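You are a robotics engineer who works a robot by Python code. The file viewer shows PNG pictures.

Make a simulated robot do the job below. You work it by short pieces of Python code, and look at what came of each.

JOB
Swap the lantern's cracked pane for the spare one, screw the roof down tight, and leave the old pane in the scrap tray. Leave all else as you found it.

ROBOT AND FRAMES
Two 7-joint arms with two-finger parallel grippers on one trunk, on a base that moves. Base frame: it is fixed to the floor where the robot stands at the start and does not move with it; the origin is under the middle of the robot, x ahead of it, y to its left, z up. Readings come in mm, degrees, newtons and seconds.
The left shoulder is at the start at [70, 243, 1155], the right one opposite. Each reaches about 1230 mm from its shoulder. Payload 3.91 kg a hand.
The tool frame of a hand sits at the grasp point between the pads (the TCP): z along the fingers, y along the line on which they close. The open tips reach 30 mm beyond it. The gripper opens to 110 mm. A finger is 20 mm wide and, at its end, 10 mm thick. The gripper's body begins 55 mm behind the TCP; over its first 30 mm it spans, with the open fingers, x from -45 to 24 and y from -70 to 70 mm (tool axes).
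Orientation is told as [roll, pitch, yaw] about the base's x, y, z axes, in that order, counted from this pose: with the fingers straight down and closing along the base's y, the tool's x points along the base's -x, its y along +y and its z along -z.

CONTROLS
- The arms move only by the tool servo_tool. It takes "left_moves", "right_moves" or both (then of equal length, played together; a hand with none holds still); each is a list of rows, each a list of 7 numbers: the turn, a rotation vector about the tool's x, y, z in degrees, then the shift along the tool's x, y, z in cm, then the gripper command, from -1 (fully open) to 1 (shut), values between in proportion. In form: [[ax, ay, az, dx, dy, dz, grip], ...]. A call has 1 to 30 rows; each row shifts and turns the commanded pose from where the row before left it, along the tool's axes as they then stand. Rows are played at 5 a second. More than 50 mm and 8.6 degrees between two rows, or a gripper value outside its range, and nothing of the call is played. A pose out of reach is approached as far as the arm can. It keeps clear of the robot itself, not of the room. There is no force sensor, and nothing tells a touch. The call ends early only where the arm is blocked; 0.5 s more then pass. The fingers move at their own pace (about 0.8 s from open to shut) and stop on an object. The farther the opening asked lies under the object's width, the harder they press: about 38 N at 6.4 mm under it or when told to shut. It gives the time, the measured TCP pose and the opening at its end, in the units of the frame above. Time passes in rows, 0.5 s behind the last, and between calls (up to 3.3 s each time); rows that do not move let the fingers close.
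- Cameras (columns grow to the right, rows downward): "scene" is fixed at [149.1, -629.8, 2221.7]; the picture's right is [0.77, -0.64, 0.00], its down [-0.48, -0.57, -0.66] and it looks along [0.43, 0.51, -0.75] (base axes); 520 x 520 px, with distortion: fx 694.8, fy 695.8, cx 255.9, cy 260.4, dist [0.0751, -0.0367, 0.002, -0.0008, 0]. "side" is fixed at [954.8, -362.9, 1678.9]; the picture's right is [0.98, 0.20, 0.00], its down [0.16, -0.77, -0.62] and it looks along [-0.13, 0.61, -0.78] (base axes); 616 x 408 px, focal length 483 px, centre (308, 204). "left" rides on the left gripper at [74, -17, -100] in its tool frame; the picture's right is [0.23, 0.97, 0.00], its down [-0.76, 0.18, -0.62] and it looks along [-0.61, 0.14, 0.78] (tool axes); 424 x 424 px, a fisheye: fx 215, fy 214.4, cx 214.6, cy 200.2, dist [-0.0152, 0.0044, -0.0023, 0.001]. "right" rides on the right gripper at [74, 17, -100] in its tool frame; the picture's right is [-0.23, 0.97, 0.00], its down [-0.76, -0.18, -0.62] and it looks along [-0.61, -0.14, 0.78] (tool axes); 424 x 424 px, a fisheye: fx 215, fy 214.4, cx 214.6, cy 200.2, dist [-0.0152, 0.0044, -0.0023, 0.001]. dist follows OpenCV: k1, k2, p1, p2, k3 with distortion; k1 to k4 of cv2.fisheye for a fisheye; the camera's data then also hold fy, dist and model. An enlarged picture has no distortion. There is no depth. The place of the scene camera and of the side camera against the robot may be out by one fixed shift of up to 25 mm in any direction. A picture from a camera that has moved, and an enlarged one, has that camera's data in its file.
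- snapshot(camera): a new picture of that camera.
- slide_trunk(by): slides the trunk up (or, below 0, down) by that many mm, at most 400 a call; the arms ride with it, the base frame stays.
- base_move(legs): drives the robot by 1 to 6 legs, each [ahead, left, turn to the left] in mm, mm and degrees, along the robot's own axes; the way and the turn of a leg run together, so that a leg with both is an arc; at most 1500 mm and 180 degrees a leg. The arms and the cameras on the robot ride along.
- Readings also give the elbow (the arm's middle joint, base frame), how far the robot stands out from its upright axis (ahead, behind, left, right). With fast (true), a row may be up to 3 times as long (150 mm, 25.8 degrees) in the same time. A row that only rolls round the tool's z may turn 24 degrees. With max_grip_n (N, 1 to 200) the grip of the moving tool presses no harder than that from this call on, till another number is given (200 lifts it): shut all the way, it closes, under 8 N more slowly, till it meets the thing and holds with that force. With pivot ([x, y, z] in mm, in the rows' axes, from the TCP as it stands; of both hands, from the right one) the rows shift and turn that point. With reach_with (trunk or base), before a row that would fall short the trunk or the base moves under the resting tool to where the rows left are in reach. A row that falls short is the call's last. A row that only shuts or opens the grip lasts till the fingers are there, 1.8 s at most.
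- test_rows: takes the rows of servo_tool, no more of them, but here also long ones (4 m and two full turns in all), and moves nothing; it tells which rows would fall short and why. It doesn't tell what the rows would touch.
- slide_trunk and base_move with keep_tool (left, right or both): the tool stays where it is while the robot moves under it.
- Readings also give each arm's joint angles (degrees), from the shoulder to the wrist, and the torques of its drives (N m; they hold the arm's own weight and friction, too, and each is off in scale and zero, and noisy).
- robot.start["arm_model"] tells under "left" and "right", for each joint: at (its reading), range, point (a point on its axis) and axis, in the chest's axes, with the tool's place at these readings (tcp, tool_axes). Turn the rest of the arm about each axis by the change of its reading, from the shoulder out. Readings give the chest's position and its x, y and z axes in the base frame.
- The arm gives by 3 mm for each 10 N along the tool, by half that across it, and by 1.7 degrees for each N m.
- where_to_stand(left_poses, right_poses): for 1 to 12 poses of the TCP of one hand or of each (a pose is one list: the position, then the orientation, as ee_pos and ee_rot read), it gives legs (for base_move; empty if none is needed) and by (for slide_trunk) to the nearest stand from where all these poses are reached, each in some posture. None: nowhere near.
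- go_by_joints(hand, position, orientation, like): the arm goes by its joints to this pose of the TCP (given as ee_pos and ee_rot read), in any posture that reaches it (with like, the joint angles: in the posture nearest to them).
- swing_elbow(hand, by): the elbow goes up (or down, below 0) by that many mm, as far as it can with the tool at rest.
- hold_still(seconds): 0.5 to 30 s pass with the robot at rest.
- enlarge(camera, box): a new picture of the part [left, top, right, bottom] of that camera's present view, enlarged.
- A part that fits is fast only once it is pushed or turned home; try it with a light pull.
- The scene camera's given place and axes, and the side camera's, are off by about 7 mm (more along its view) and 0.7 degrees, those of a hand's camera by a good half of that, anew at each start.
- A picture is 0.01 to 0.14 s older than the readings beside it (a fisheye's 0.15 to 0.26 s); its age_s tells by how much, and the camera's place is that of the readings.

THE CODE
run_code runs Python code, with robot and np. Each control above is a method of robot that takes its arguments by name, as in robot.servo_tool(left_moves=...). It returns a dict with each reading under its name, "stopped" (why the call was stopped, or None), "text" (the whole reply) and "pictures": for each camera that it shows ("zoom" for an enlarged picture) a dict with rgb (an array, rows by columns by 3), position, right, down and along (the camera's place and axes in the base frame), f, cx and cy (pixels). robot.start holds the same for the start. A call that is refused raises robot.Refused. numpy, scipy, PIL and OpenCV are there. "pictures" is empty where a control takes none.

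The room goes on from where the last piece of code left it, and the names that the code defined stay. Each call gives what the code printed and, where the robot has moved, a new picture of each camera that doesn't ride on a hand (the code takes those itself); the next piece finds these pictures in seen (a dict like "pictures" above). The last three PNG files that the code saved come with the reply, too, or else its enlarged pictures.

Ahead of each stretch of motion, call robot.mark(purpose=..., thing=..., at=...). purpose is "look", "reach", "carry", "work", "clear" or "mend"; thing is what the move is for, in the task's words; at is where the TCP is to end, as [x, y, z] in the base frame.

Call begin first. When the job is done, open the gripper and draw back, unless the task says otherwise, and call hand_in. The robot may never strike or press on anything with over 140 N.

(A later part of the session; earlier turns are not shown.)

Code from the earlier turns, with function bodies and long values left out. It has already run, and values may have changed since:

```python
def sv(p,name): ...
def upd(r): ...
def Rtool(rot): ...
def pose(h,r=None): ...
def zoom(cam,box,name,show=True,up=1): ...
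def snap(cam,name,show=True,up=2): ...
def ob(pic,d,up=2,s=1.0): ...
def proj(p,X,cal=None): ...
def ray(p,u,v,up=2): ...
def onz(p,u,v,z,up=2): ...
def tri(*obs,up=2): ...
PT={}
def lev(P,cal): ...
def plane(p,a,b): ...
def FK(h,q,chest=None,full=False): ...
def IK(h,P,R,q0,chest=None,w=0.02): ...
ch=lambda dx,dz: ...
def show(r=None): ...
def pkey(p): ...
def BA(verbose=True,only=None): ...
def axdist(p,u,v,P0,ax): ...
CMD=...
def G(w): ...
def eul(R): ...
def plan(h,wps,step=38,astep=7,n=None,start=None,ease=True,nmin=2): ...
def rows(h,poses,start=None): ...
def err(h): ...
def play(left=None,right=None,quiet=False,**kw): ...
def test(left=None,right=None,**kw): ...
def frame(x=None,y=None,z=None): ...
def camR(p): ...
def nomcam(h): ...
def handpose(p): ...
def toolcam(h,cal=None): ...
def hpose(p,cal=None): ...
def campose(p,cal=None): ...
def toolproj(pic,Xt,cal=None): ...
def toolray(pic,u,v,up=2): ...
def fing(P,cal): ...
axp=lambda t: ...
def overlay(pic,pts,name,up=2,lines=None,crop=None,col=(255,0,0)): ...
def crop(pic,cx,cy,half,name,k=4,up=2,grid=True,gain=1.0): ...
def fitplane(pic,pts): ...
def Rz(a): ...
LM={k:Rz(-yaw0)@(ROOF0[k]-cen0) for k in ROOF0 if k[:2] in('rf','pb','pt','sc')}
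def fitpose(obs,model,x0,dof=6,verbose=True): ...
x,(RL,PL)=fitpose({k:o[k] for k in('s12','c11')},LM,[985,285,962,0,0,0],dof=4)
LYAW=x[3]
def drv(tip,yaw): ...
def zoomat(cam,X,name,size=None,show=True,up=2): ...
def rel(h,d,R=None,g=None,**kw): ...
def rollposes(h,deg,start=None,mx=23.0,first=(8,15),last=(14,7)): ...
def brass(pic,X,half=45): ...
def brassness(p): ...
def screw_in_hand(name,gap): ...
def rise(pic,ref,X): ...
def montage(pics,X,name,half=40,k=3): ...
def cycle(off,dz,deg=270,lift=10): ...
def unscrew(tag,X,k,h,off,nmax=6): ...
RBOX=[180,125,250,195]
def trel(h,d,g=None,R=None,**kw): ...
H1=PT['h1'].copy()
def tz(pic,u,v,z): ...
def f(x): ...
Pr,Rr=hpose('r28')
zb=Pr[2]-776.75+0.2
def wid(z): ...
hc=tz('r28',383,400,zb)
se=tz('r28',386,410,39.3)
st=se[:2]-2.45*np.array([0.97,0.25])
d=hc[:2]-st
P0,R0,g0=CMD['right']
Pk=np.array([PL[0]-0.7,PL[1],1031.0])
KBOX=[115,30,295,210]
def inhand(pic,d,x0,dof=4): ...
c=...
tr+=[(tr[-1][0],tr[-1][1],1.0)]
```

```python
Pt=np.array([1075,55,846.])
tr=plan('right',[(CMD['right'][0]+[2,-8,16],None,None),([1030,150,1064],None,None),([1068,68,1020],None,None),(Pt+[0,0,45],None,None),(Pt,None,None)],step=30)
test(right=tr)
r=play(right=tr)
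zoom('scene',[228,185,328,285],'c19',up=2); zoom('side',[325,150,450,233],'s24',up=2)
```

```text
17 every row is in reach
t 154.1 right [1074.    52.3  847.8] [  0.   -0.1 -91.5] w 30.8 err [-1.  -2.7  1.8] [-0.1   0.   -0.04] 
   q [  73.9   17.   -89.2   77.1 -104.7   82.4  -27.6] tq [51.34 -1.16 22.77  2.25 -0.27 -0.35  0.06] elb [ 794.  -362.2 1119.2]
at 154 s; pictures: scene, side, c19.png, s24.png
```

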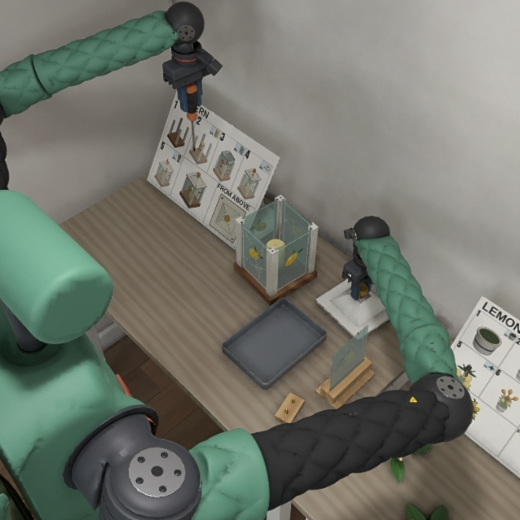

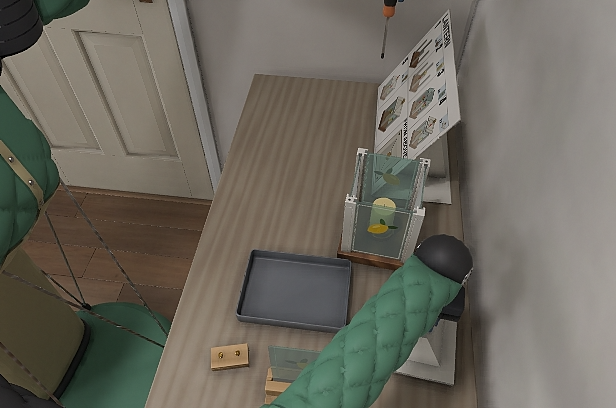

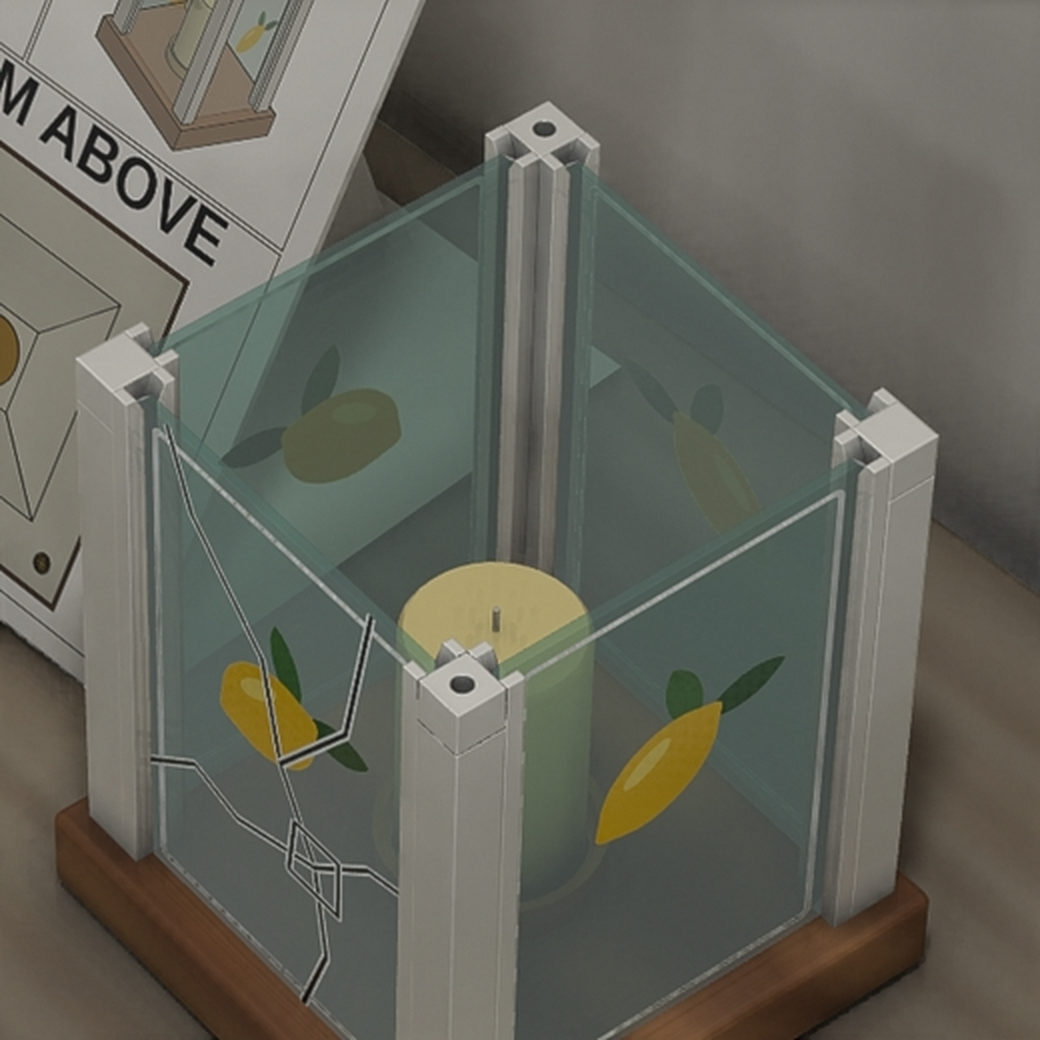

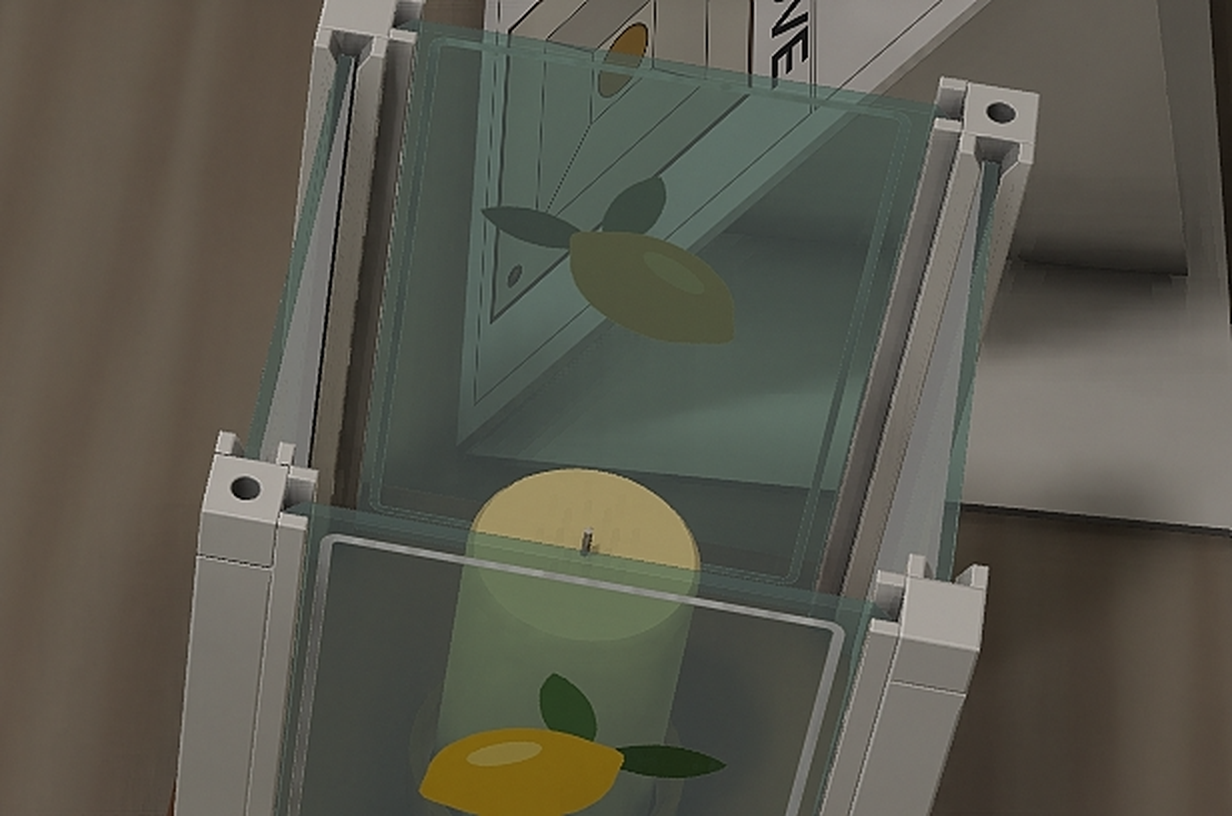

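```python
r=play(right=rel('right',[0,0,-8],n=3))
zoom('right',KBOX,'r33',up=2)
zoom('side',[335,138,438,206],'s25',up=2)
zoom('side',[335,180,438,248],'s26',up=2)
```

```text
t 155.3 right [1073.8   54.   837.9] [  0.   -0.1 -91.5] w 30.8 err [-1.2 -1.  -0.1] [-0.1   0.   -0.04] 
   q [  73.5   16.8  -89.4   76.5 -105.    82.   -27.8] tq [51.85 -1.48 21.71  1.9  -0.52 -0.37  0.15] elb [ 789.5 -362.7 1113.7]
at 155 s; pictures: scene, side, r33.png, s25.png, s26.png
```

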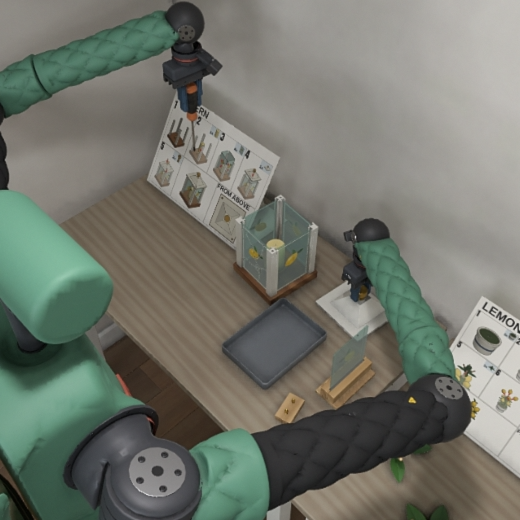

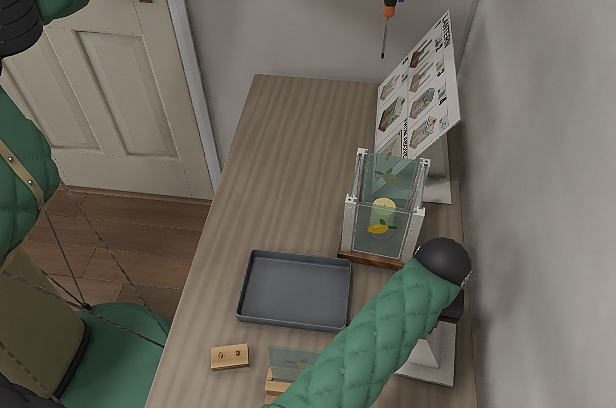

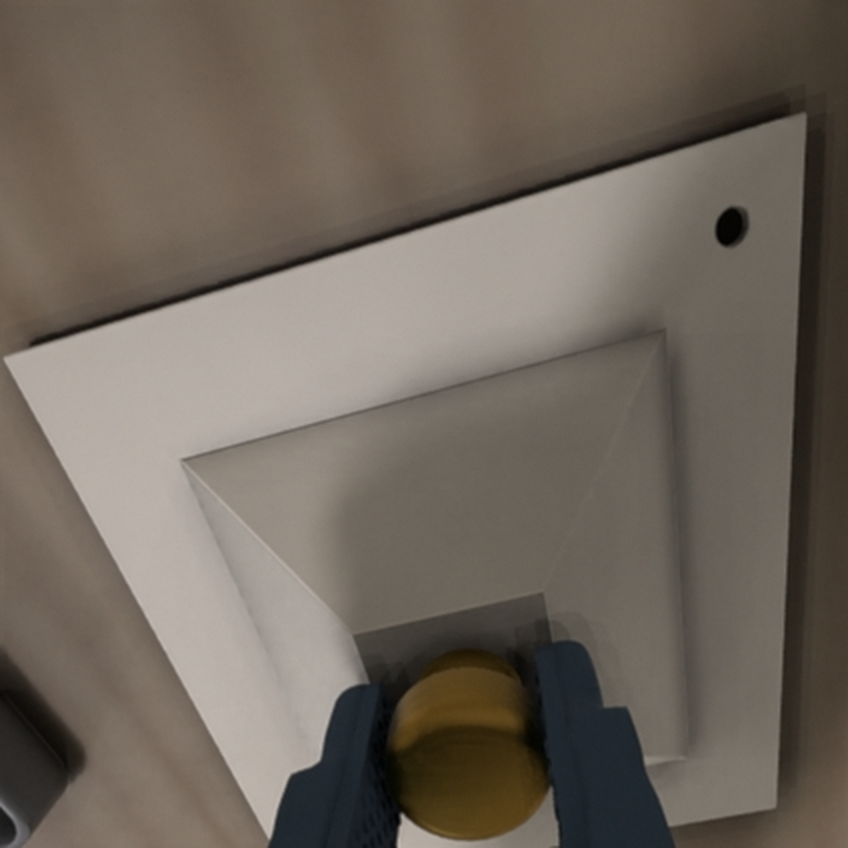

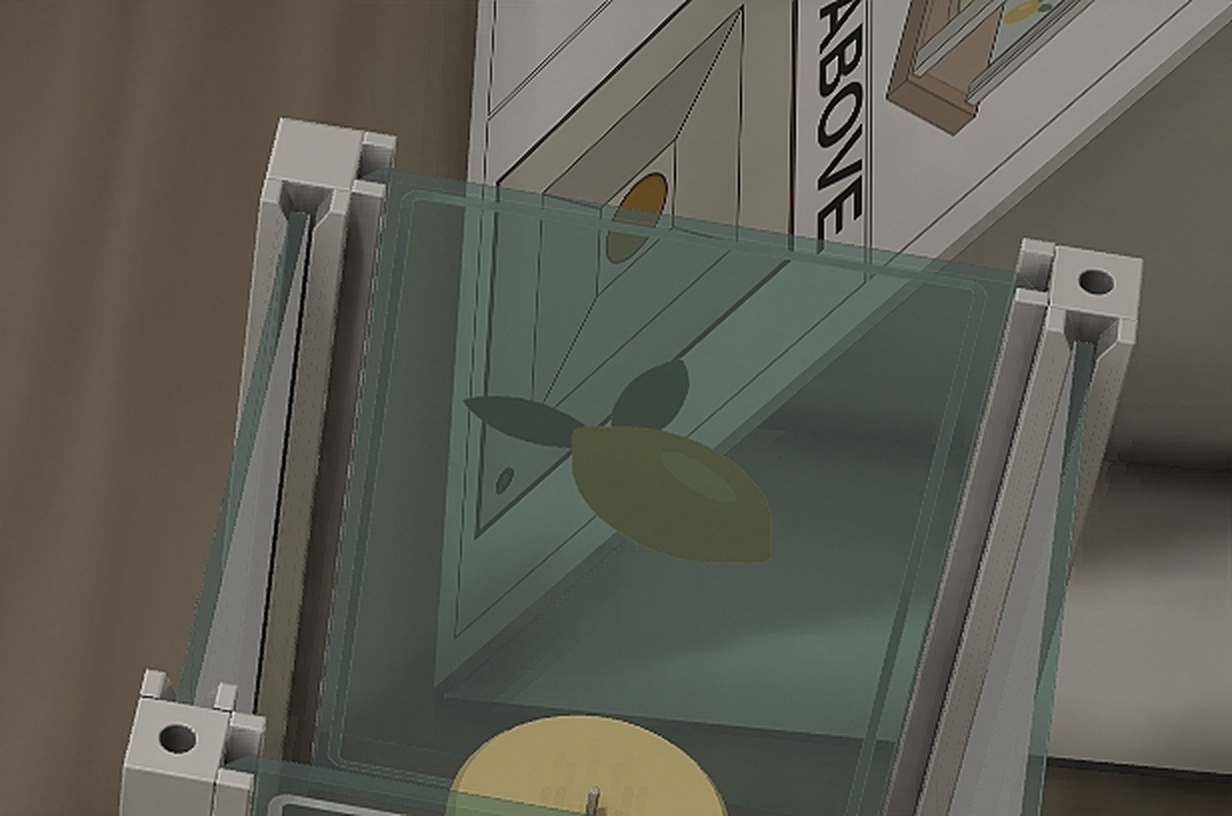

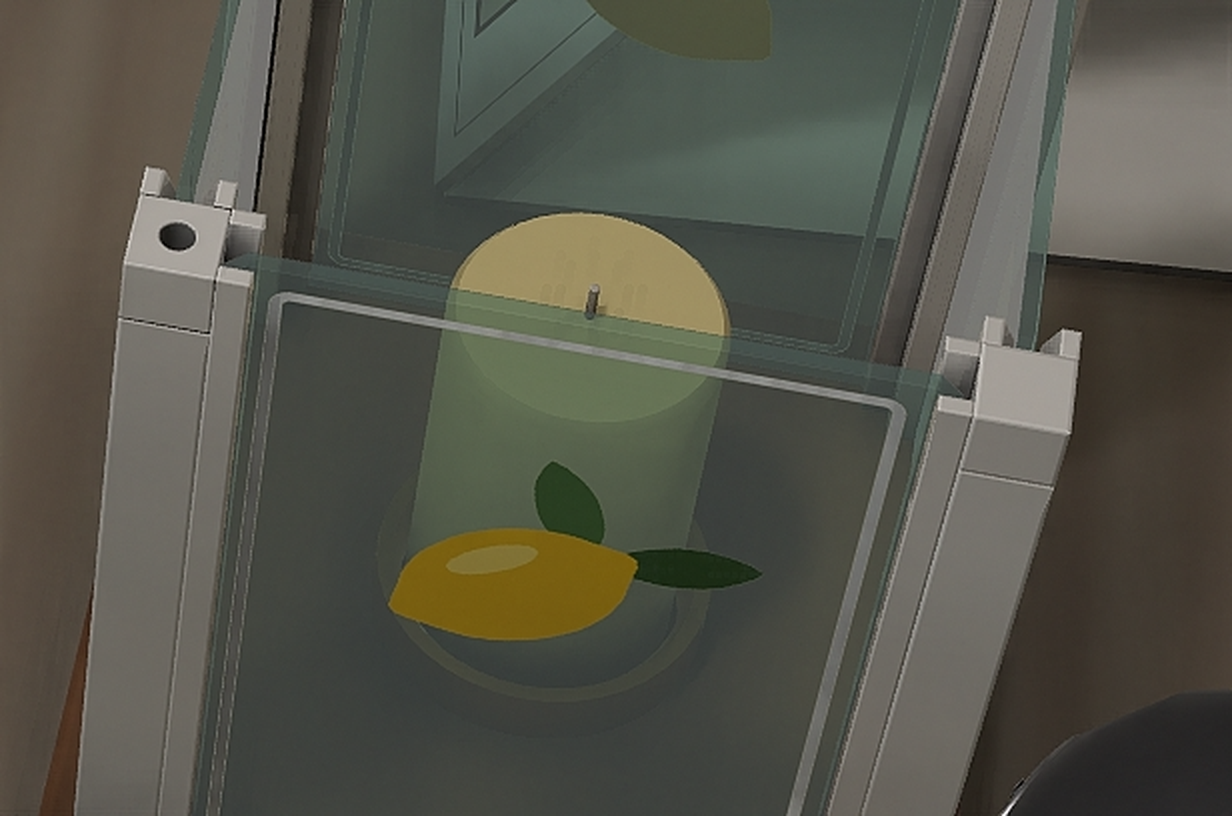

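```python
r=play(right=rel('right',[0,0,-2.5],n=2))
PT_CMD=CMD['right'][0].copy()
for n,a,b_ in[('holeA',('s25',177,738),('c19',463,684)),('holeB',('s25',1096,282),('c19',545,128)),('post00',('s25',123,763),('c19',459,715)),('post01',('s25',280,118),('c19',76,358)),('post11',('s25',1143,260),('c19',548,101)),('post10',('s26',1070,433),('c19',938,436))]:
    X,e=tri(a,b_); print(n,X,e,RL.T@(X-PL))
zp=957.3
for n,uv in dict(far_out=(279,201),far_in=(333,211),farback_out=(285,180),farback_in=(337,189),near_out=(165,674),near_in=(219,684),nearback_out=(160,699),nearback_in=(214,707)).items():
    X=onz('s25',*uv,zp); print(n,X,RL.T@(X-PL))
```

```text
t 155.9 right [1073.5   53.6  837.7] [  0.    0.  -91.4] w 30.8 err [-1.5 -1.4  2.2] [0.   0.   0.06] 
   q [  73.4   16.8  -89.4   76.6 -105.    81.9  -27.8] tq [45.69 -0.83 19.36  0.13 -0.44 -0.28  0.21] elb [ 789.5 -362.7 1113.7]
holeA [912.27 214.29 957.77] [0.04 0.04] [-68.13 -66.55  -4.02]
holeB [1049.95  344.23  958.54] [0.24 0.24] [66.2  66.86 -3.25]
post00 [904.72 206.87 958.58] [0.02 0.02] [-75.48 -74.17  -3.22]
post01 [908.73 355.86 957.96] [0.06 0.06] [-75.27  74.88  -3.83]
post11 [1057.63  351.92  957.67] [0.24 0.24] [73.67 74.74 -4.12]
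post10 [1053.62  203.18  957.65] [0.01 0.01] [ 73.46 -74.05  -4.14]
far_out [911.35 336.38 957.3 ] [-72.16  55.48  -4.49]
far_in [920.78 335.86 957.3 ] [-62.72  55.2   -4.49]
farback_out [911.65 341.61 957.3 ] [-71.99  60.71  -4.49]
farback_in [920.74 341.25 957.3 ] [-62.9   60.58  -4.49]
near_out [908.34 227.47 957.3 ] [-72.39 -53.48  -4.49]
near_in [917.15 227.15 957.3 ] [-63.57 -53.58  -4.49]
nearback_out [908.36 222.15 957.3 ] [-72.24 -58.8   -4.49]
nearback_in [917.07 222.25 957.3 ] [-63.53 -58.48  -4.49]
at 156 s; pictures: scene, side
```

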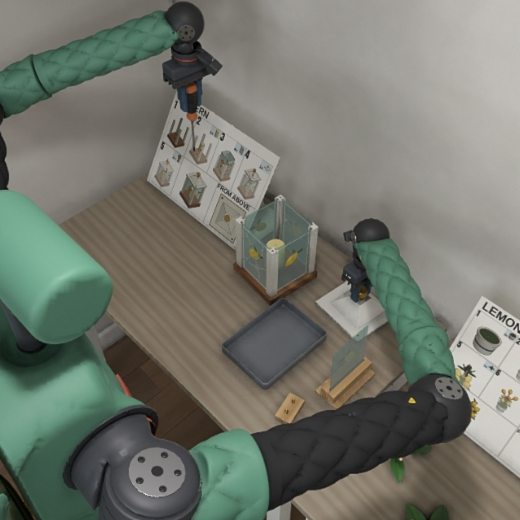

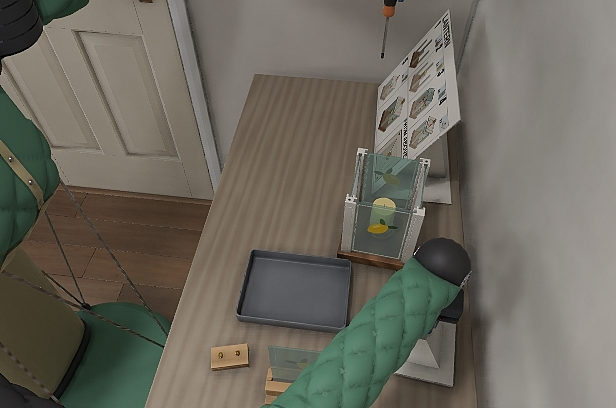

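```python
PLc=np.array([981.2,279.35,958.0]); LY=-1.47; RLc=Rz(LY)
PANE=PLc+RLc@np.array([-67,0,0]); print(PANE)
P0,R0,g0=CMD['right']
robot.mark(purpose='clear',thing='roof',at=(P0+[0,0,50]).tolist())
tr=[(P0+[0,0,1],R0,G(52))]
tr+=plan('right',[(P0+[0,0,48],None,None)],start=tr[-1],n=3)
r=play(right=tr,quiet=True)
tr=plan('right',[([1040,90,985],None,None),([950,225,1030],None,G(34)),([PANE[0]+1,PANE[1]+1,999],None,G(28))],step=36)
robot.mark(purpose='reach',thing='cracked pane',at=[PANE[0],PANE[1],960])
r=play(right=tr+[tr[-1]])
zoom('right',[130,20,300,190],'r34',up=2); zoom('scene',[228,185,328,285],'c20',up=2); zoom('side',[370,290,480,400],'s27',up=2)
```

```text
[914.22 281.07 958.  ]
t 160.6 right [ 913.7  279.3 1000.3] [  0.2   0.  -91.5] w 27.8 err [-1.52 -2.77  1.3 ] [-0.01 -0.2  -0.04] 
   q [  80.8    1.5  -86.2   86.7 -100.1   92.8   -3.9] tq [47.23 -3.19 24.    1.23 -0.37 -0.38 -0.02] elb [ 819.9 -219.8 1178.3]
at 161 s; pictures: scene, side, r34.png, c20.png, s27.png
```

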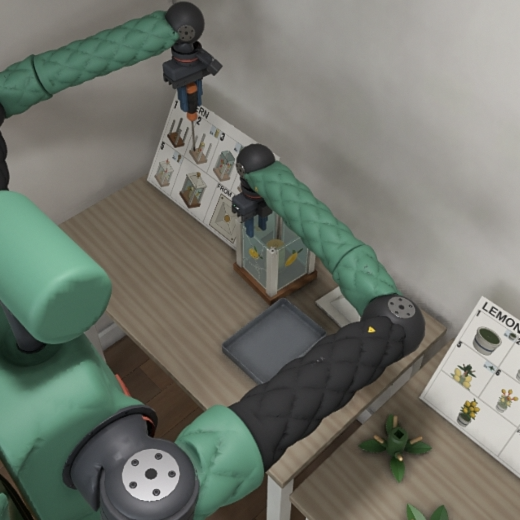

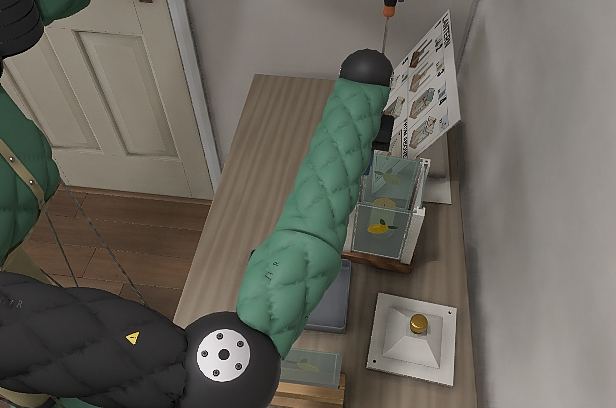

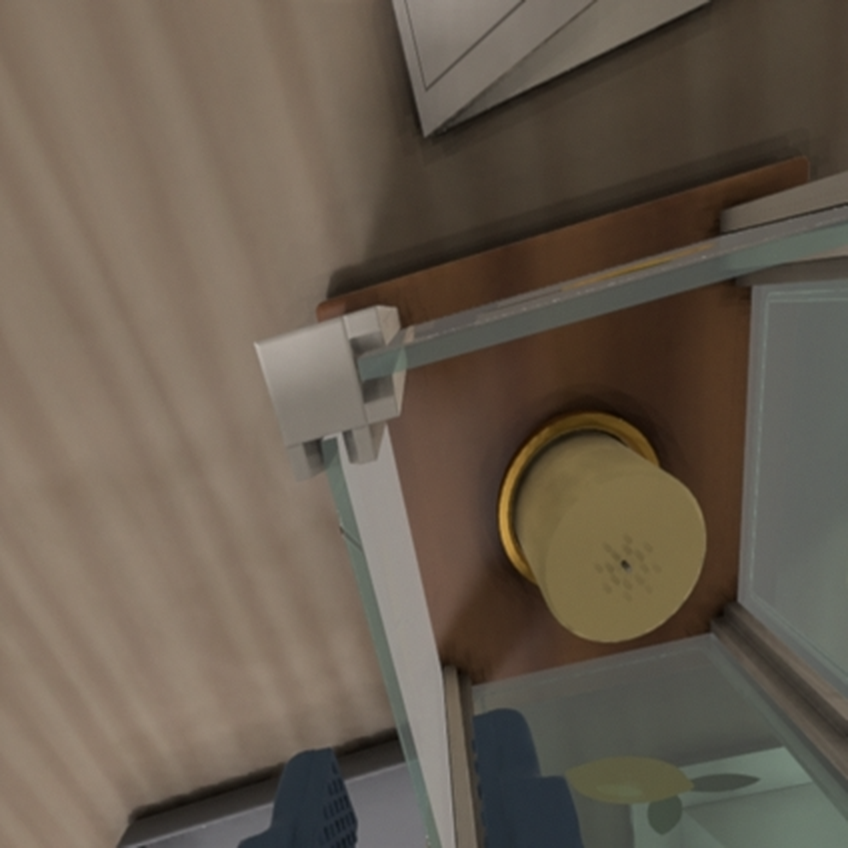

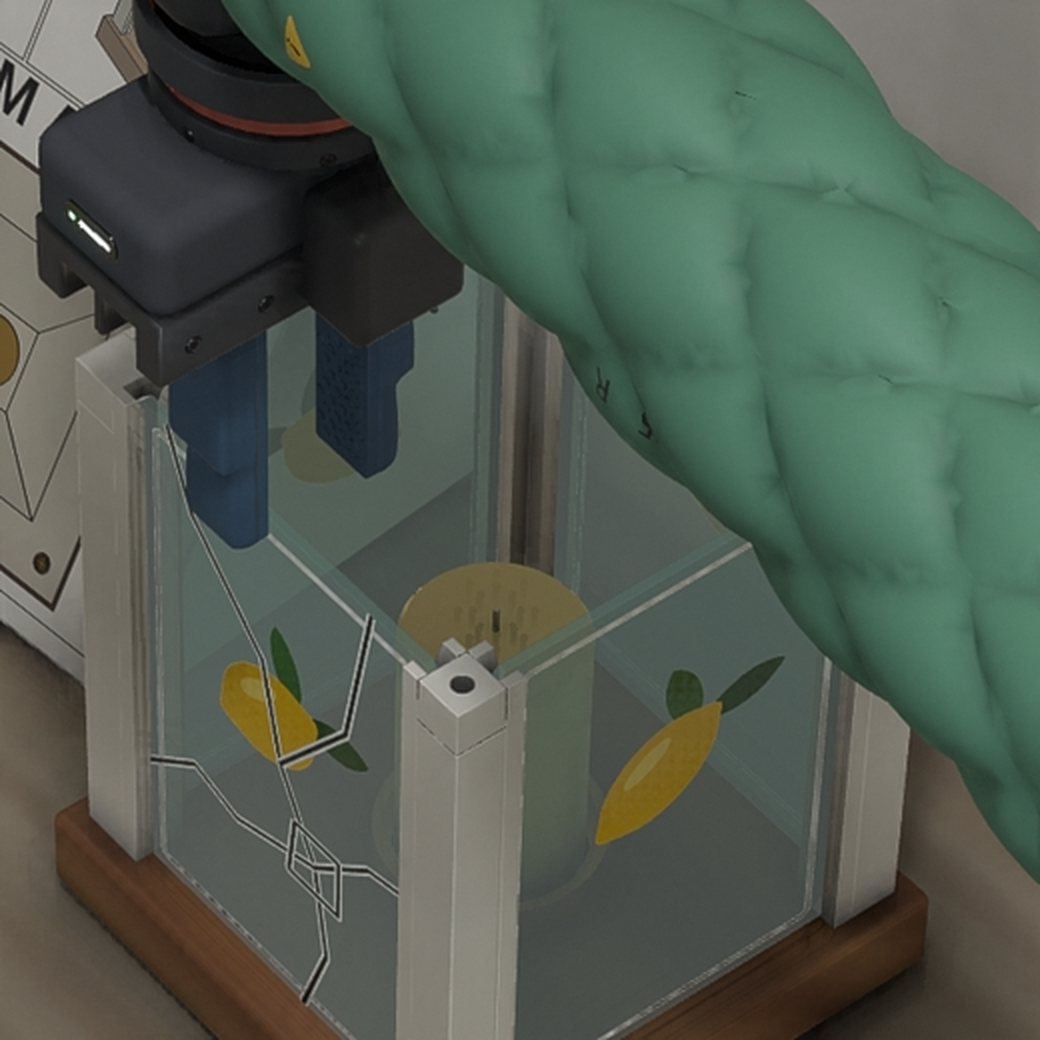

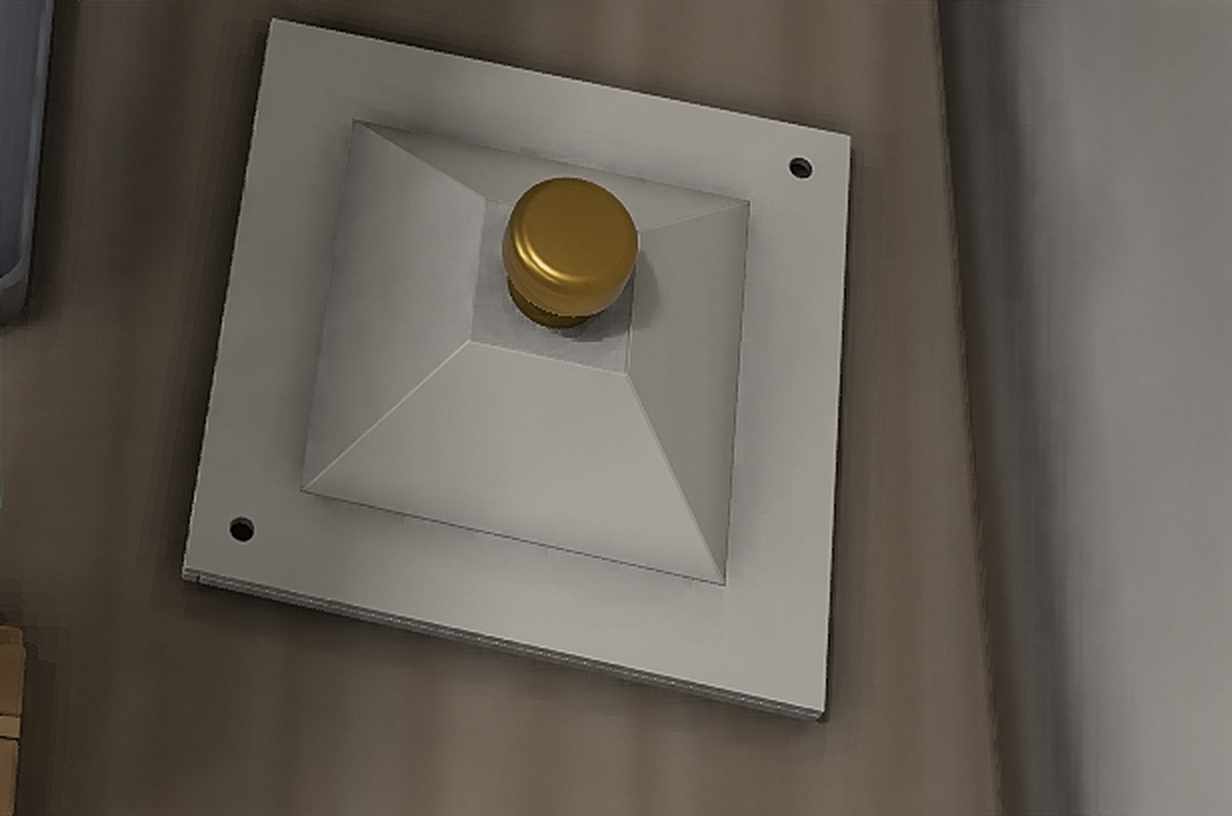

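```python
Pr,Rr=hpose('r34'); print(Pr,eul(Rr),CMD['right'][0])
zt_=Pr[2]-955.5
a,b_=tz('r34',338,485,zt_),tz('r34',414,790,zt_); print(a,b_,np.degrees(np.arctan2(a[1]-b_[1],a[0]-b_[0])))
pc=tz('r34',254,344,Pr[2]-958); print('post corner',pc,Pr+Rr@pc, 'expected x',74.5,'y',-7.5)
dy=b_[1]+(a[1]-b_[1])*(0-b_[0])/(a[0]-b_[0]); dx=pc[0]-74.5
print(dx,dy)
tr=trel('right',[dx,dy,Pr[2]-960],g=G(20),step=16); tr+=[(tr[-1][0],tr[-1][1],G(8)),(tr[-1][0],tr[-1][1],1.0)]
r=play(right=tr)
PP_CMD=CMD['right'][0].copy()
zoom('right',[130,20,300,190],'r35',up=2); zoom('scene',[228,185,328,285],'c21',up=2)
```

```text
[ 914.81  279.15 1000.29] [  0.17  -0.1  -91.46] [915.22 282.07 999.  ]
[53.09 -1.21 44.79] [-12.89  -2.74  44.79] 1.3267243490308447
post corner [75.86 -8.09 42.29] [908.78 355.11 957.85] expected x 74.5 y -7.5
1.3614988530234768 -2.4394347662469205
t 162.6 right [913.9 282.1 959.5] [  0.2  -0.2 -91.6] w 2.2 err [ 1.08 -1.39  0.79] [-0.21 -0.19 -0.14] 
   q [  78.8    1.3  -88.1   86.  -102.1   90.6   -4.1] tq [46.16 -6.23 21.5   3.67  0.14 -0.4   0.16] elb [ 817.5 -217.5 1158. ]
at 163 s; pictures: scene, side, r35.png, c21.png
```

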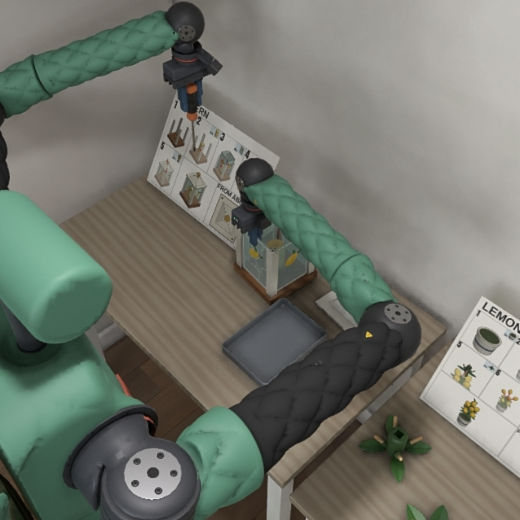

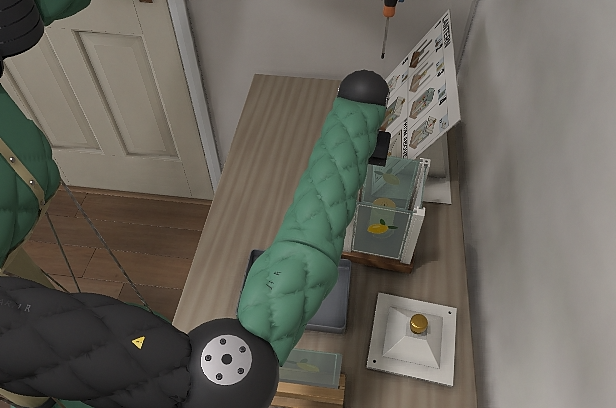

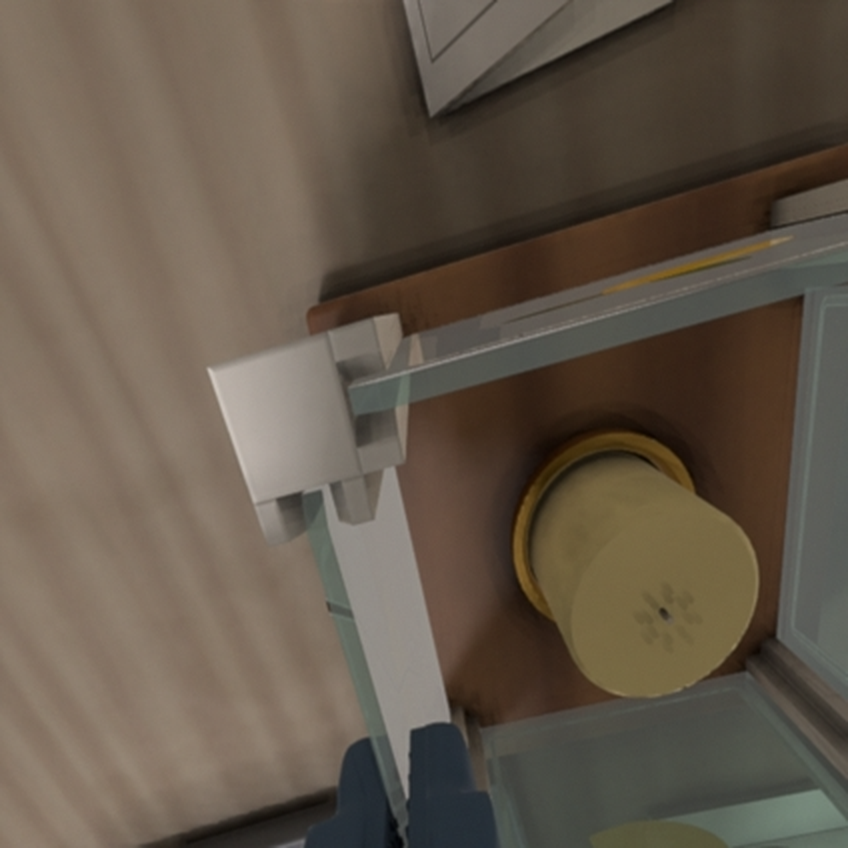

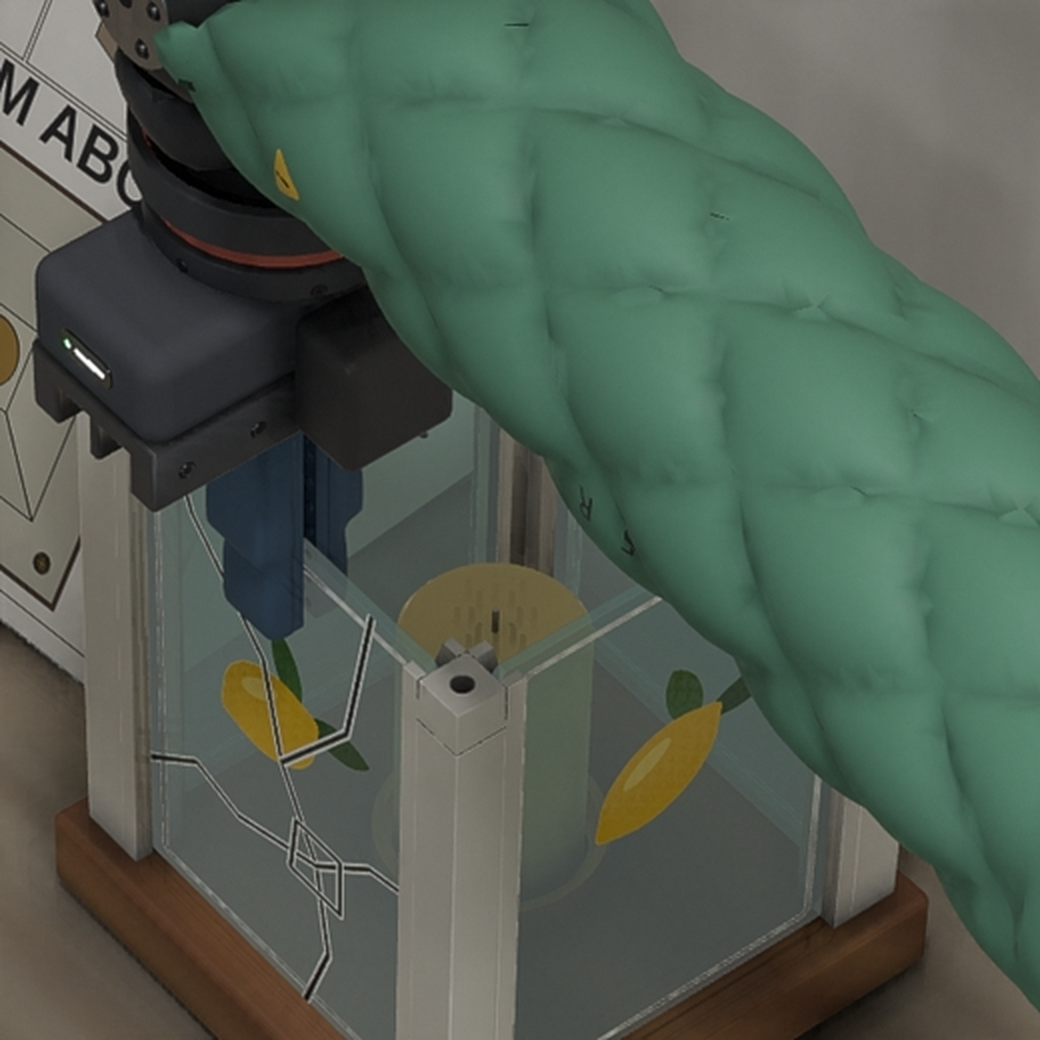

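```python
robot.mark(purpose='carry',thing='cracked pane',at=[765,92,825])
r=play(right=rel('right',[0.9,-0.3,16],n=4))
zoom('scene',[228,185,328,285],'c22',up=2)
```

```text
t 163.9 right [912.7 281.4 975.9] [  0.3  -0.1 -91.6] w 2.2 err [-1.02 -1.79  1.19] [-0.11 -0.3  -0.14] 
   q [  79.7    1.4  -87.4   86.4 -101.3   91.3   -3.8] tq [45.64 -5.77 22.65  2.64  0.12 -0.49  0.12] elb [ 816.7 -216.5 1166.7]
at 164 s; pictures: scene, side, c22.png
```

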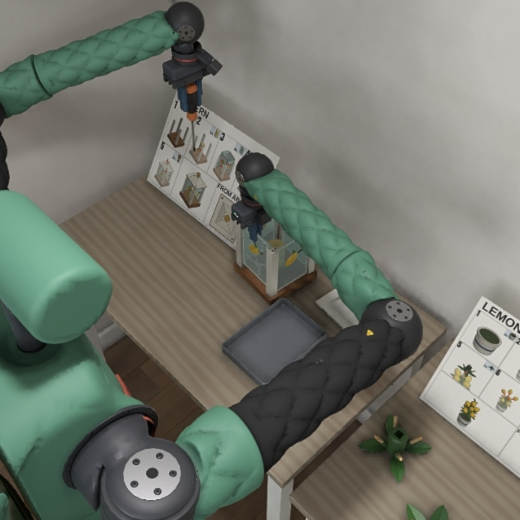

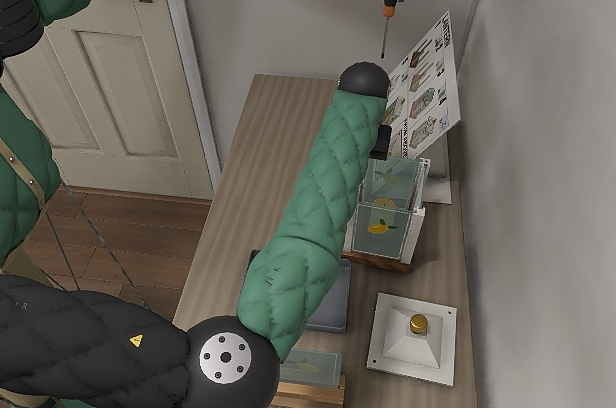

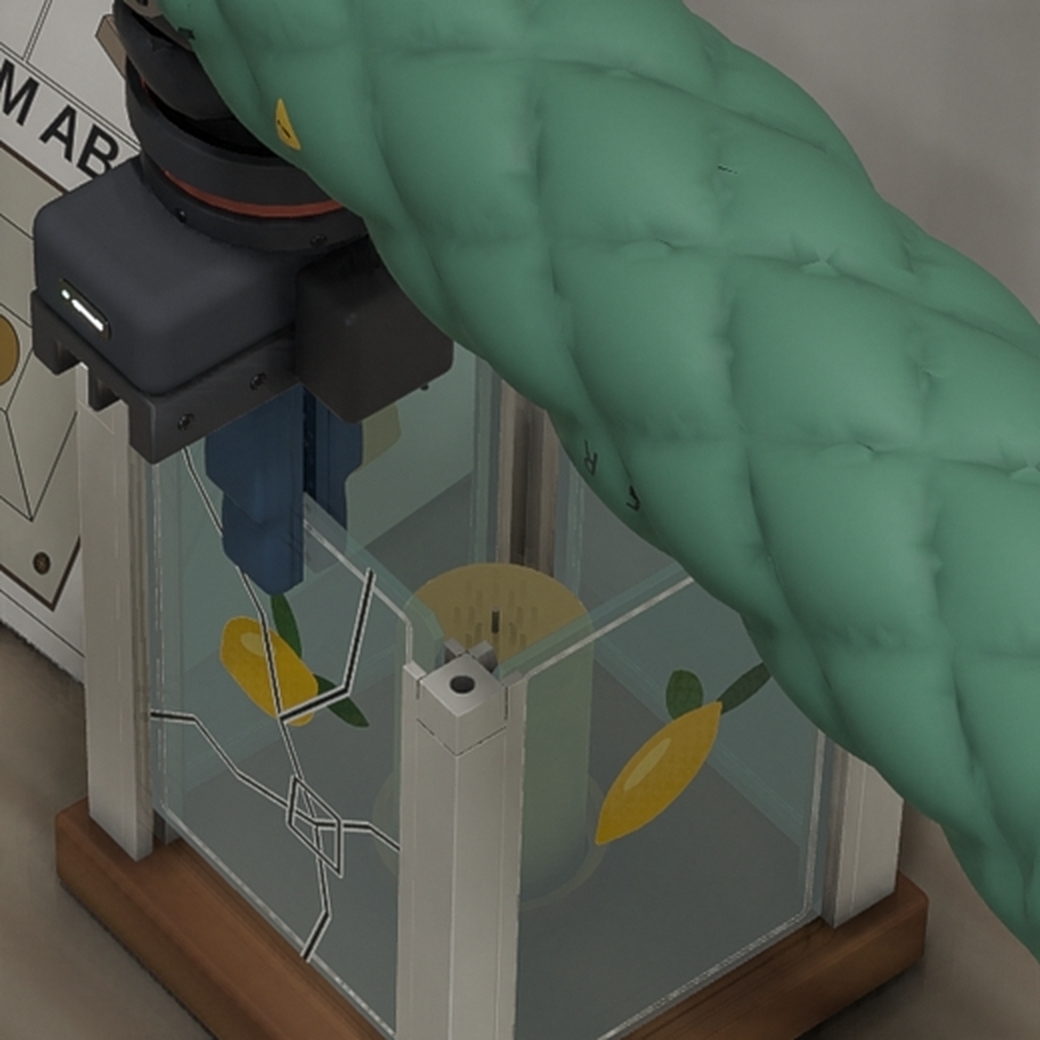

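```python
r=play(right=rel('right',[0.4,0,168],step=22)+[])
zoom('scene',[215,140,325,250],'c23',up=2); zoom('side',[320,90,440,230],'s28',up=2); zoom('right',[130,20,300,190],'r36',up=2)
```

```text
t 166.4 right [ 913.5  281.8 1143.2] [  0.2   0.  -91.4] w 2.2 err [-0.62 -1.39  0.49] [-0.   -0.2   0.06] 
   q [ 88.2   0.7 -79.5  86.9 -93.2 100.   -2.9] tq [48.22 -0.95 23.35 -1.62 -0.29 -0.43  0.14] elb [ 825.6 -211.6 1255.1]
at 166 s; pictures: scene, side, c23.png, s28.png, r36.png
```

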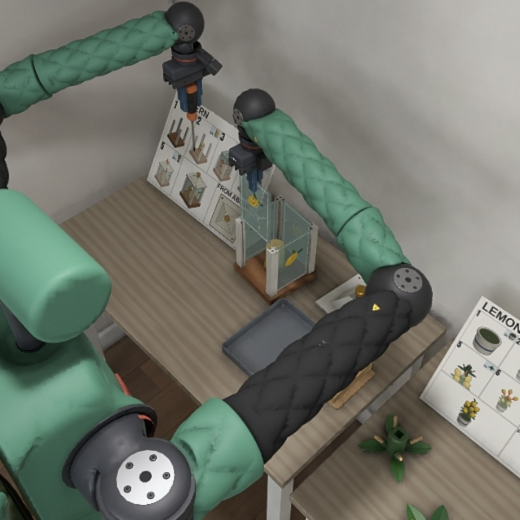

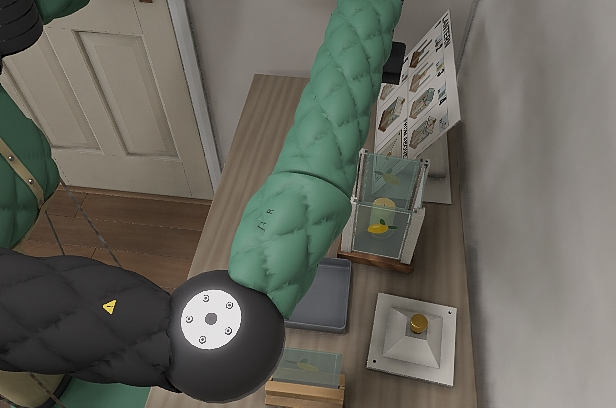

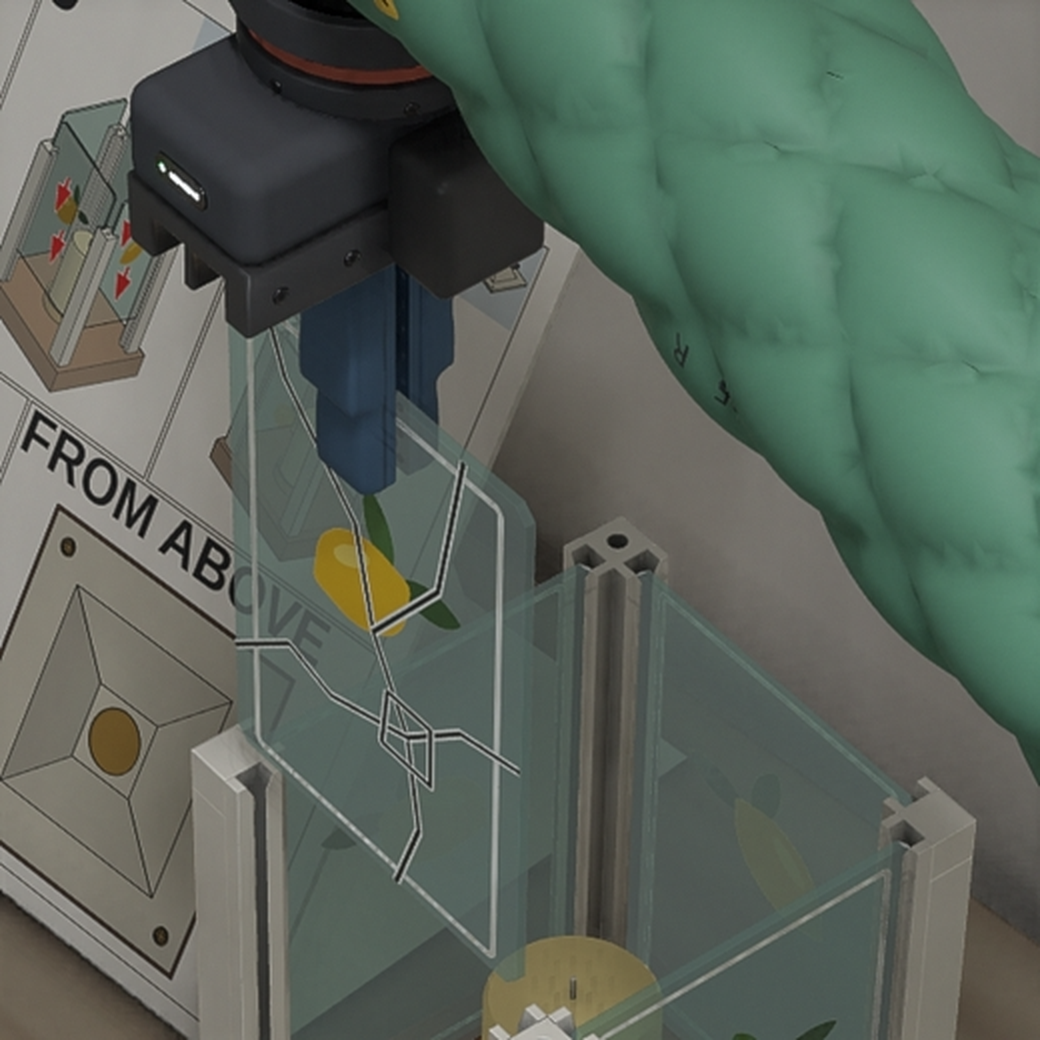

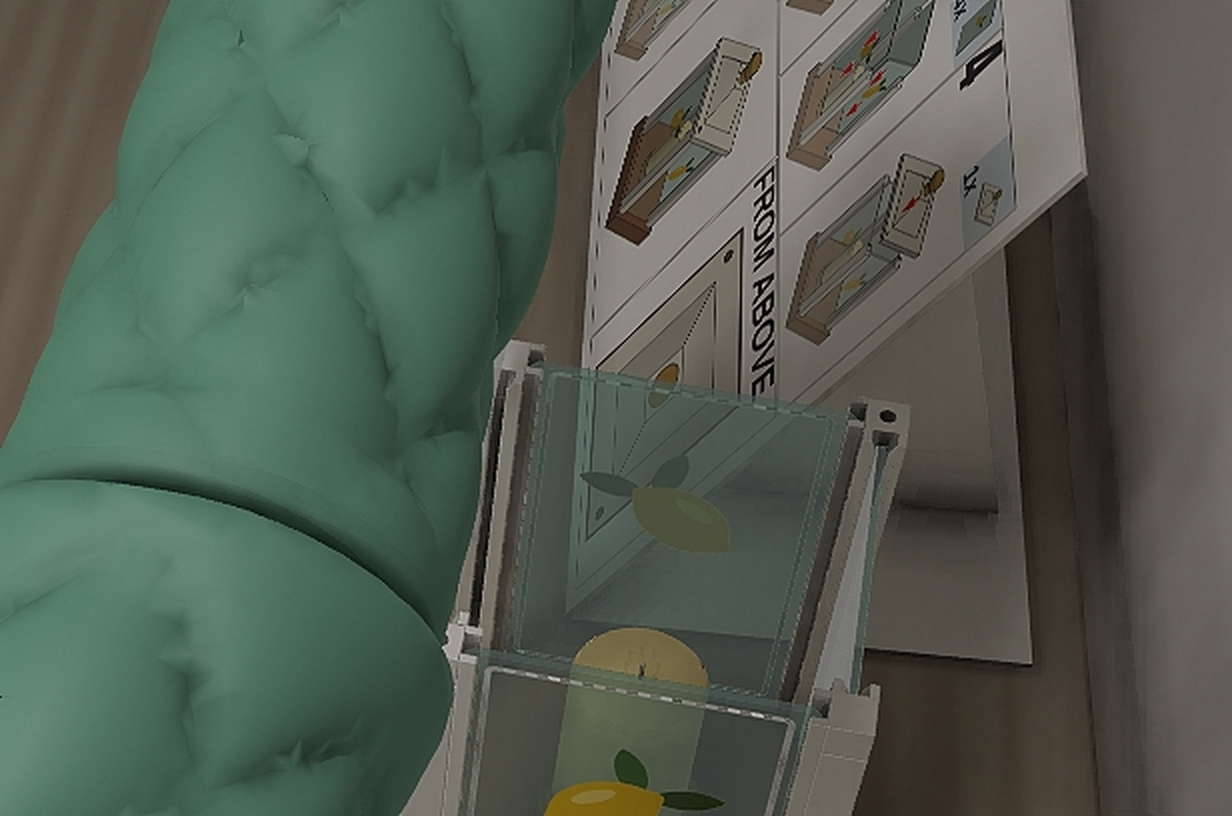

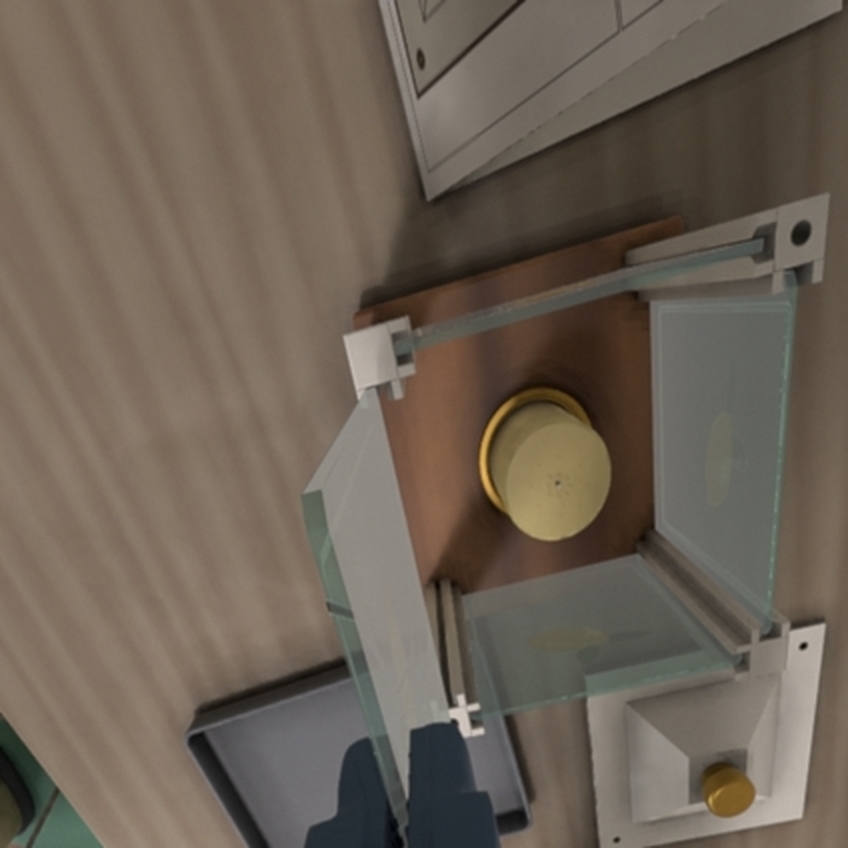

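```python
crop('c23',490,960,70,'a',k=6,gain=1.4)
Pr,Rr=hpose('r36')
def onplane(pic,u,v,P,n):
    C,d=ray(pic,u,v); return C+d*((P-C)@n)/(d@n)
for uv in[(524,503),(531,521),(518,974),(505,982),(400,882),(237,644),(519,773),(463,464)]:
    print(uv,Rr.T@(onplane('c23',*uv,Pr-1.5*Rr[:,1],Rr[:,1])-Pr))
print('tray rim',[onz('s0',u,v,783) for u,v in((503,500),(705,519),(693,658),(472,630))],[onz('c0',u,v,783) for u,v in((444,691),(567,596),(530,768))])
print('rim z',tri(('s4',172,612),('c2',468,1022),('l1',135,120),('r1',712,172)))
print('floor',tri(('s4',852,747),('r1',588,549)), tri(('s13',262,718),('c11',922,795)))
```

```text
(524, 503) [-56.43  -1.5    3.2 ]
(531, 521) [-59.17  -1.5    7.02]
(518, 974) [-57.84  -1.5  166.56]
(505, 982) [-52.68  -1.5  173.97]
(400, 882) [ -8.99  -1.5  172.74]
(237, 644) [ 60.17  -1.5  139.37]
(519, 773) [-56.61  -1.5   94.31]
(463, 464) [-33.25  -1.5    7.5 ]
tray rim [array([711.76, 173.91, 783.  ]), array([931.91, 194.36, 783.  ]), array([944.07,  34.45, 783.  ]), array([724.13,  19.14, 783.  ])] [array([716.79, 172.59, 783.  ]), array([932.14, 188.71, 783.  ]), array([728.74,  21.44, 783.  ])]
rim z (array([717.4 , 170.15, 789.71]), array([1.11, 1.93, 2.94, 1.14]))
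floor (array([925.03, 181.03, 764.45]), array([0.05, 0.05])) (array([922.66, 177.97, 771.59]), array([0.67, 0.67]))
at 166 s; pictures: a.png
```

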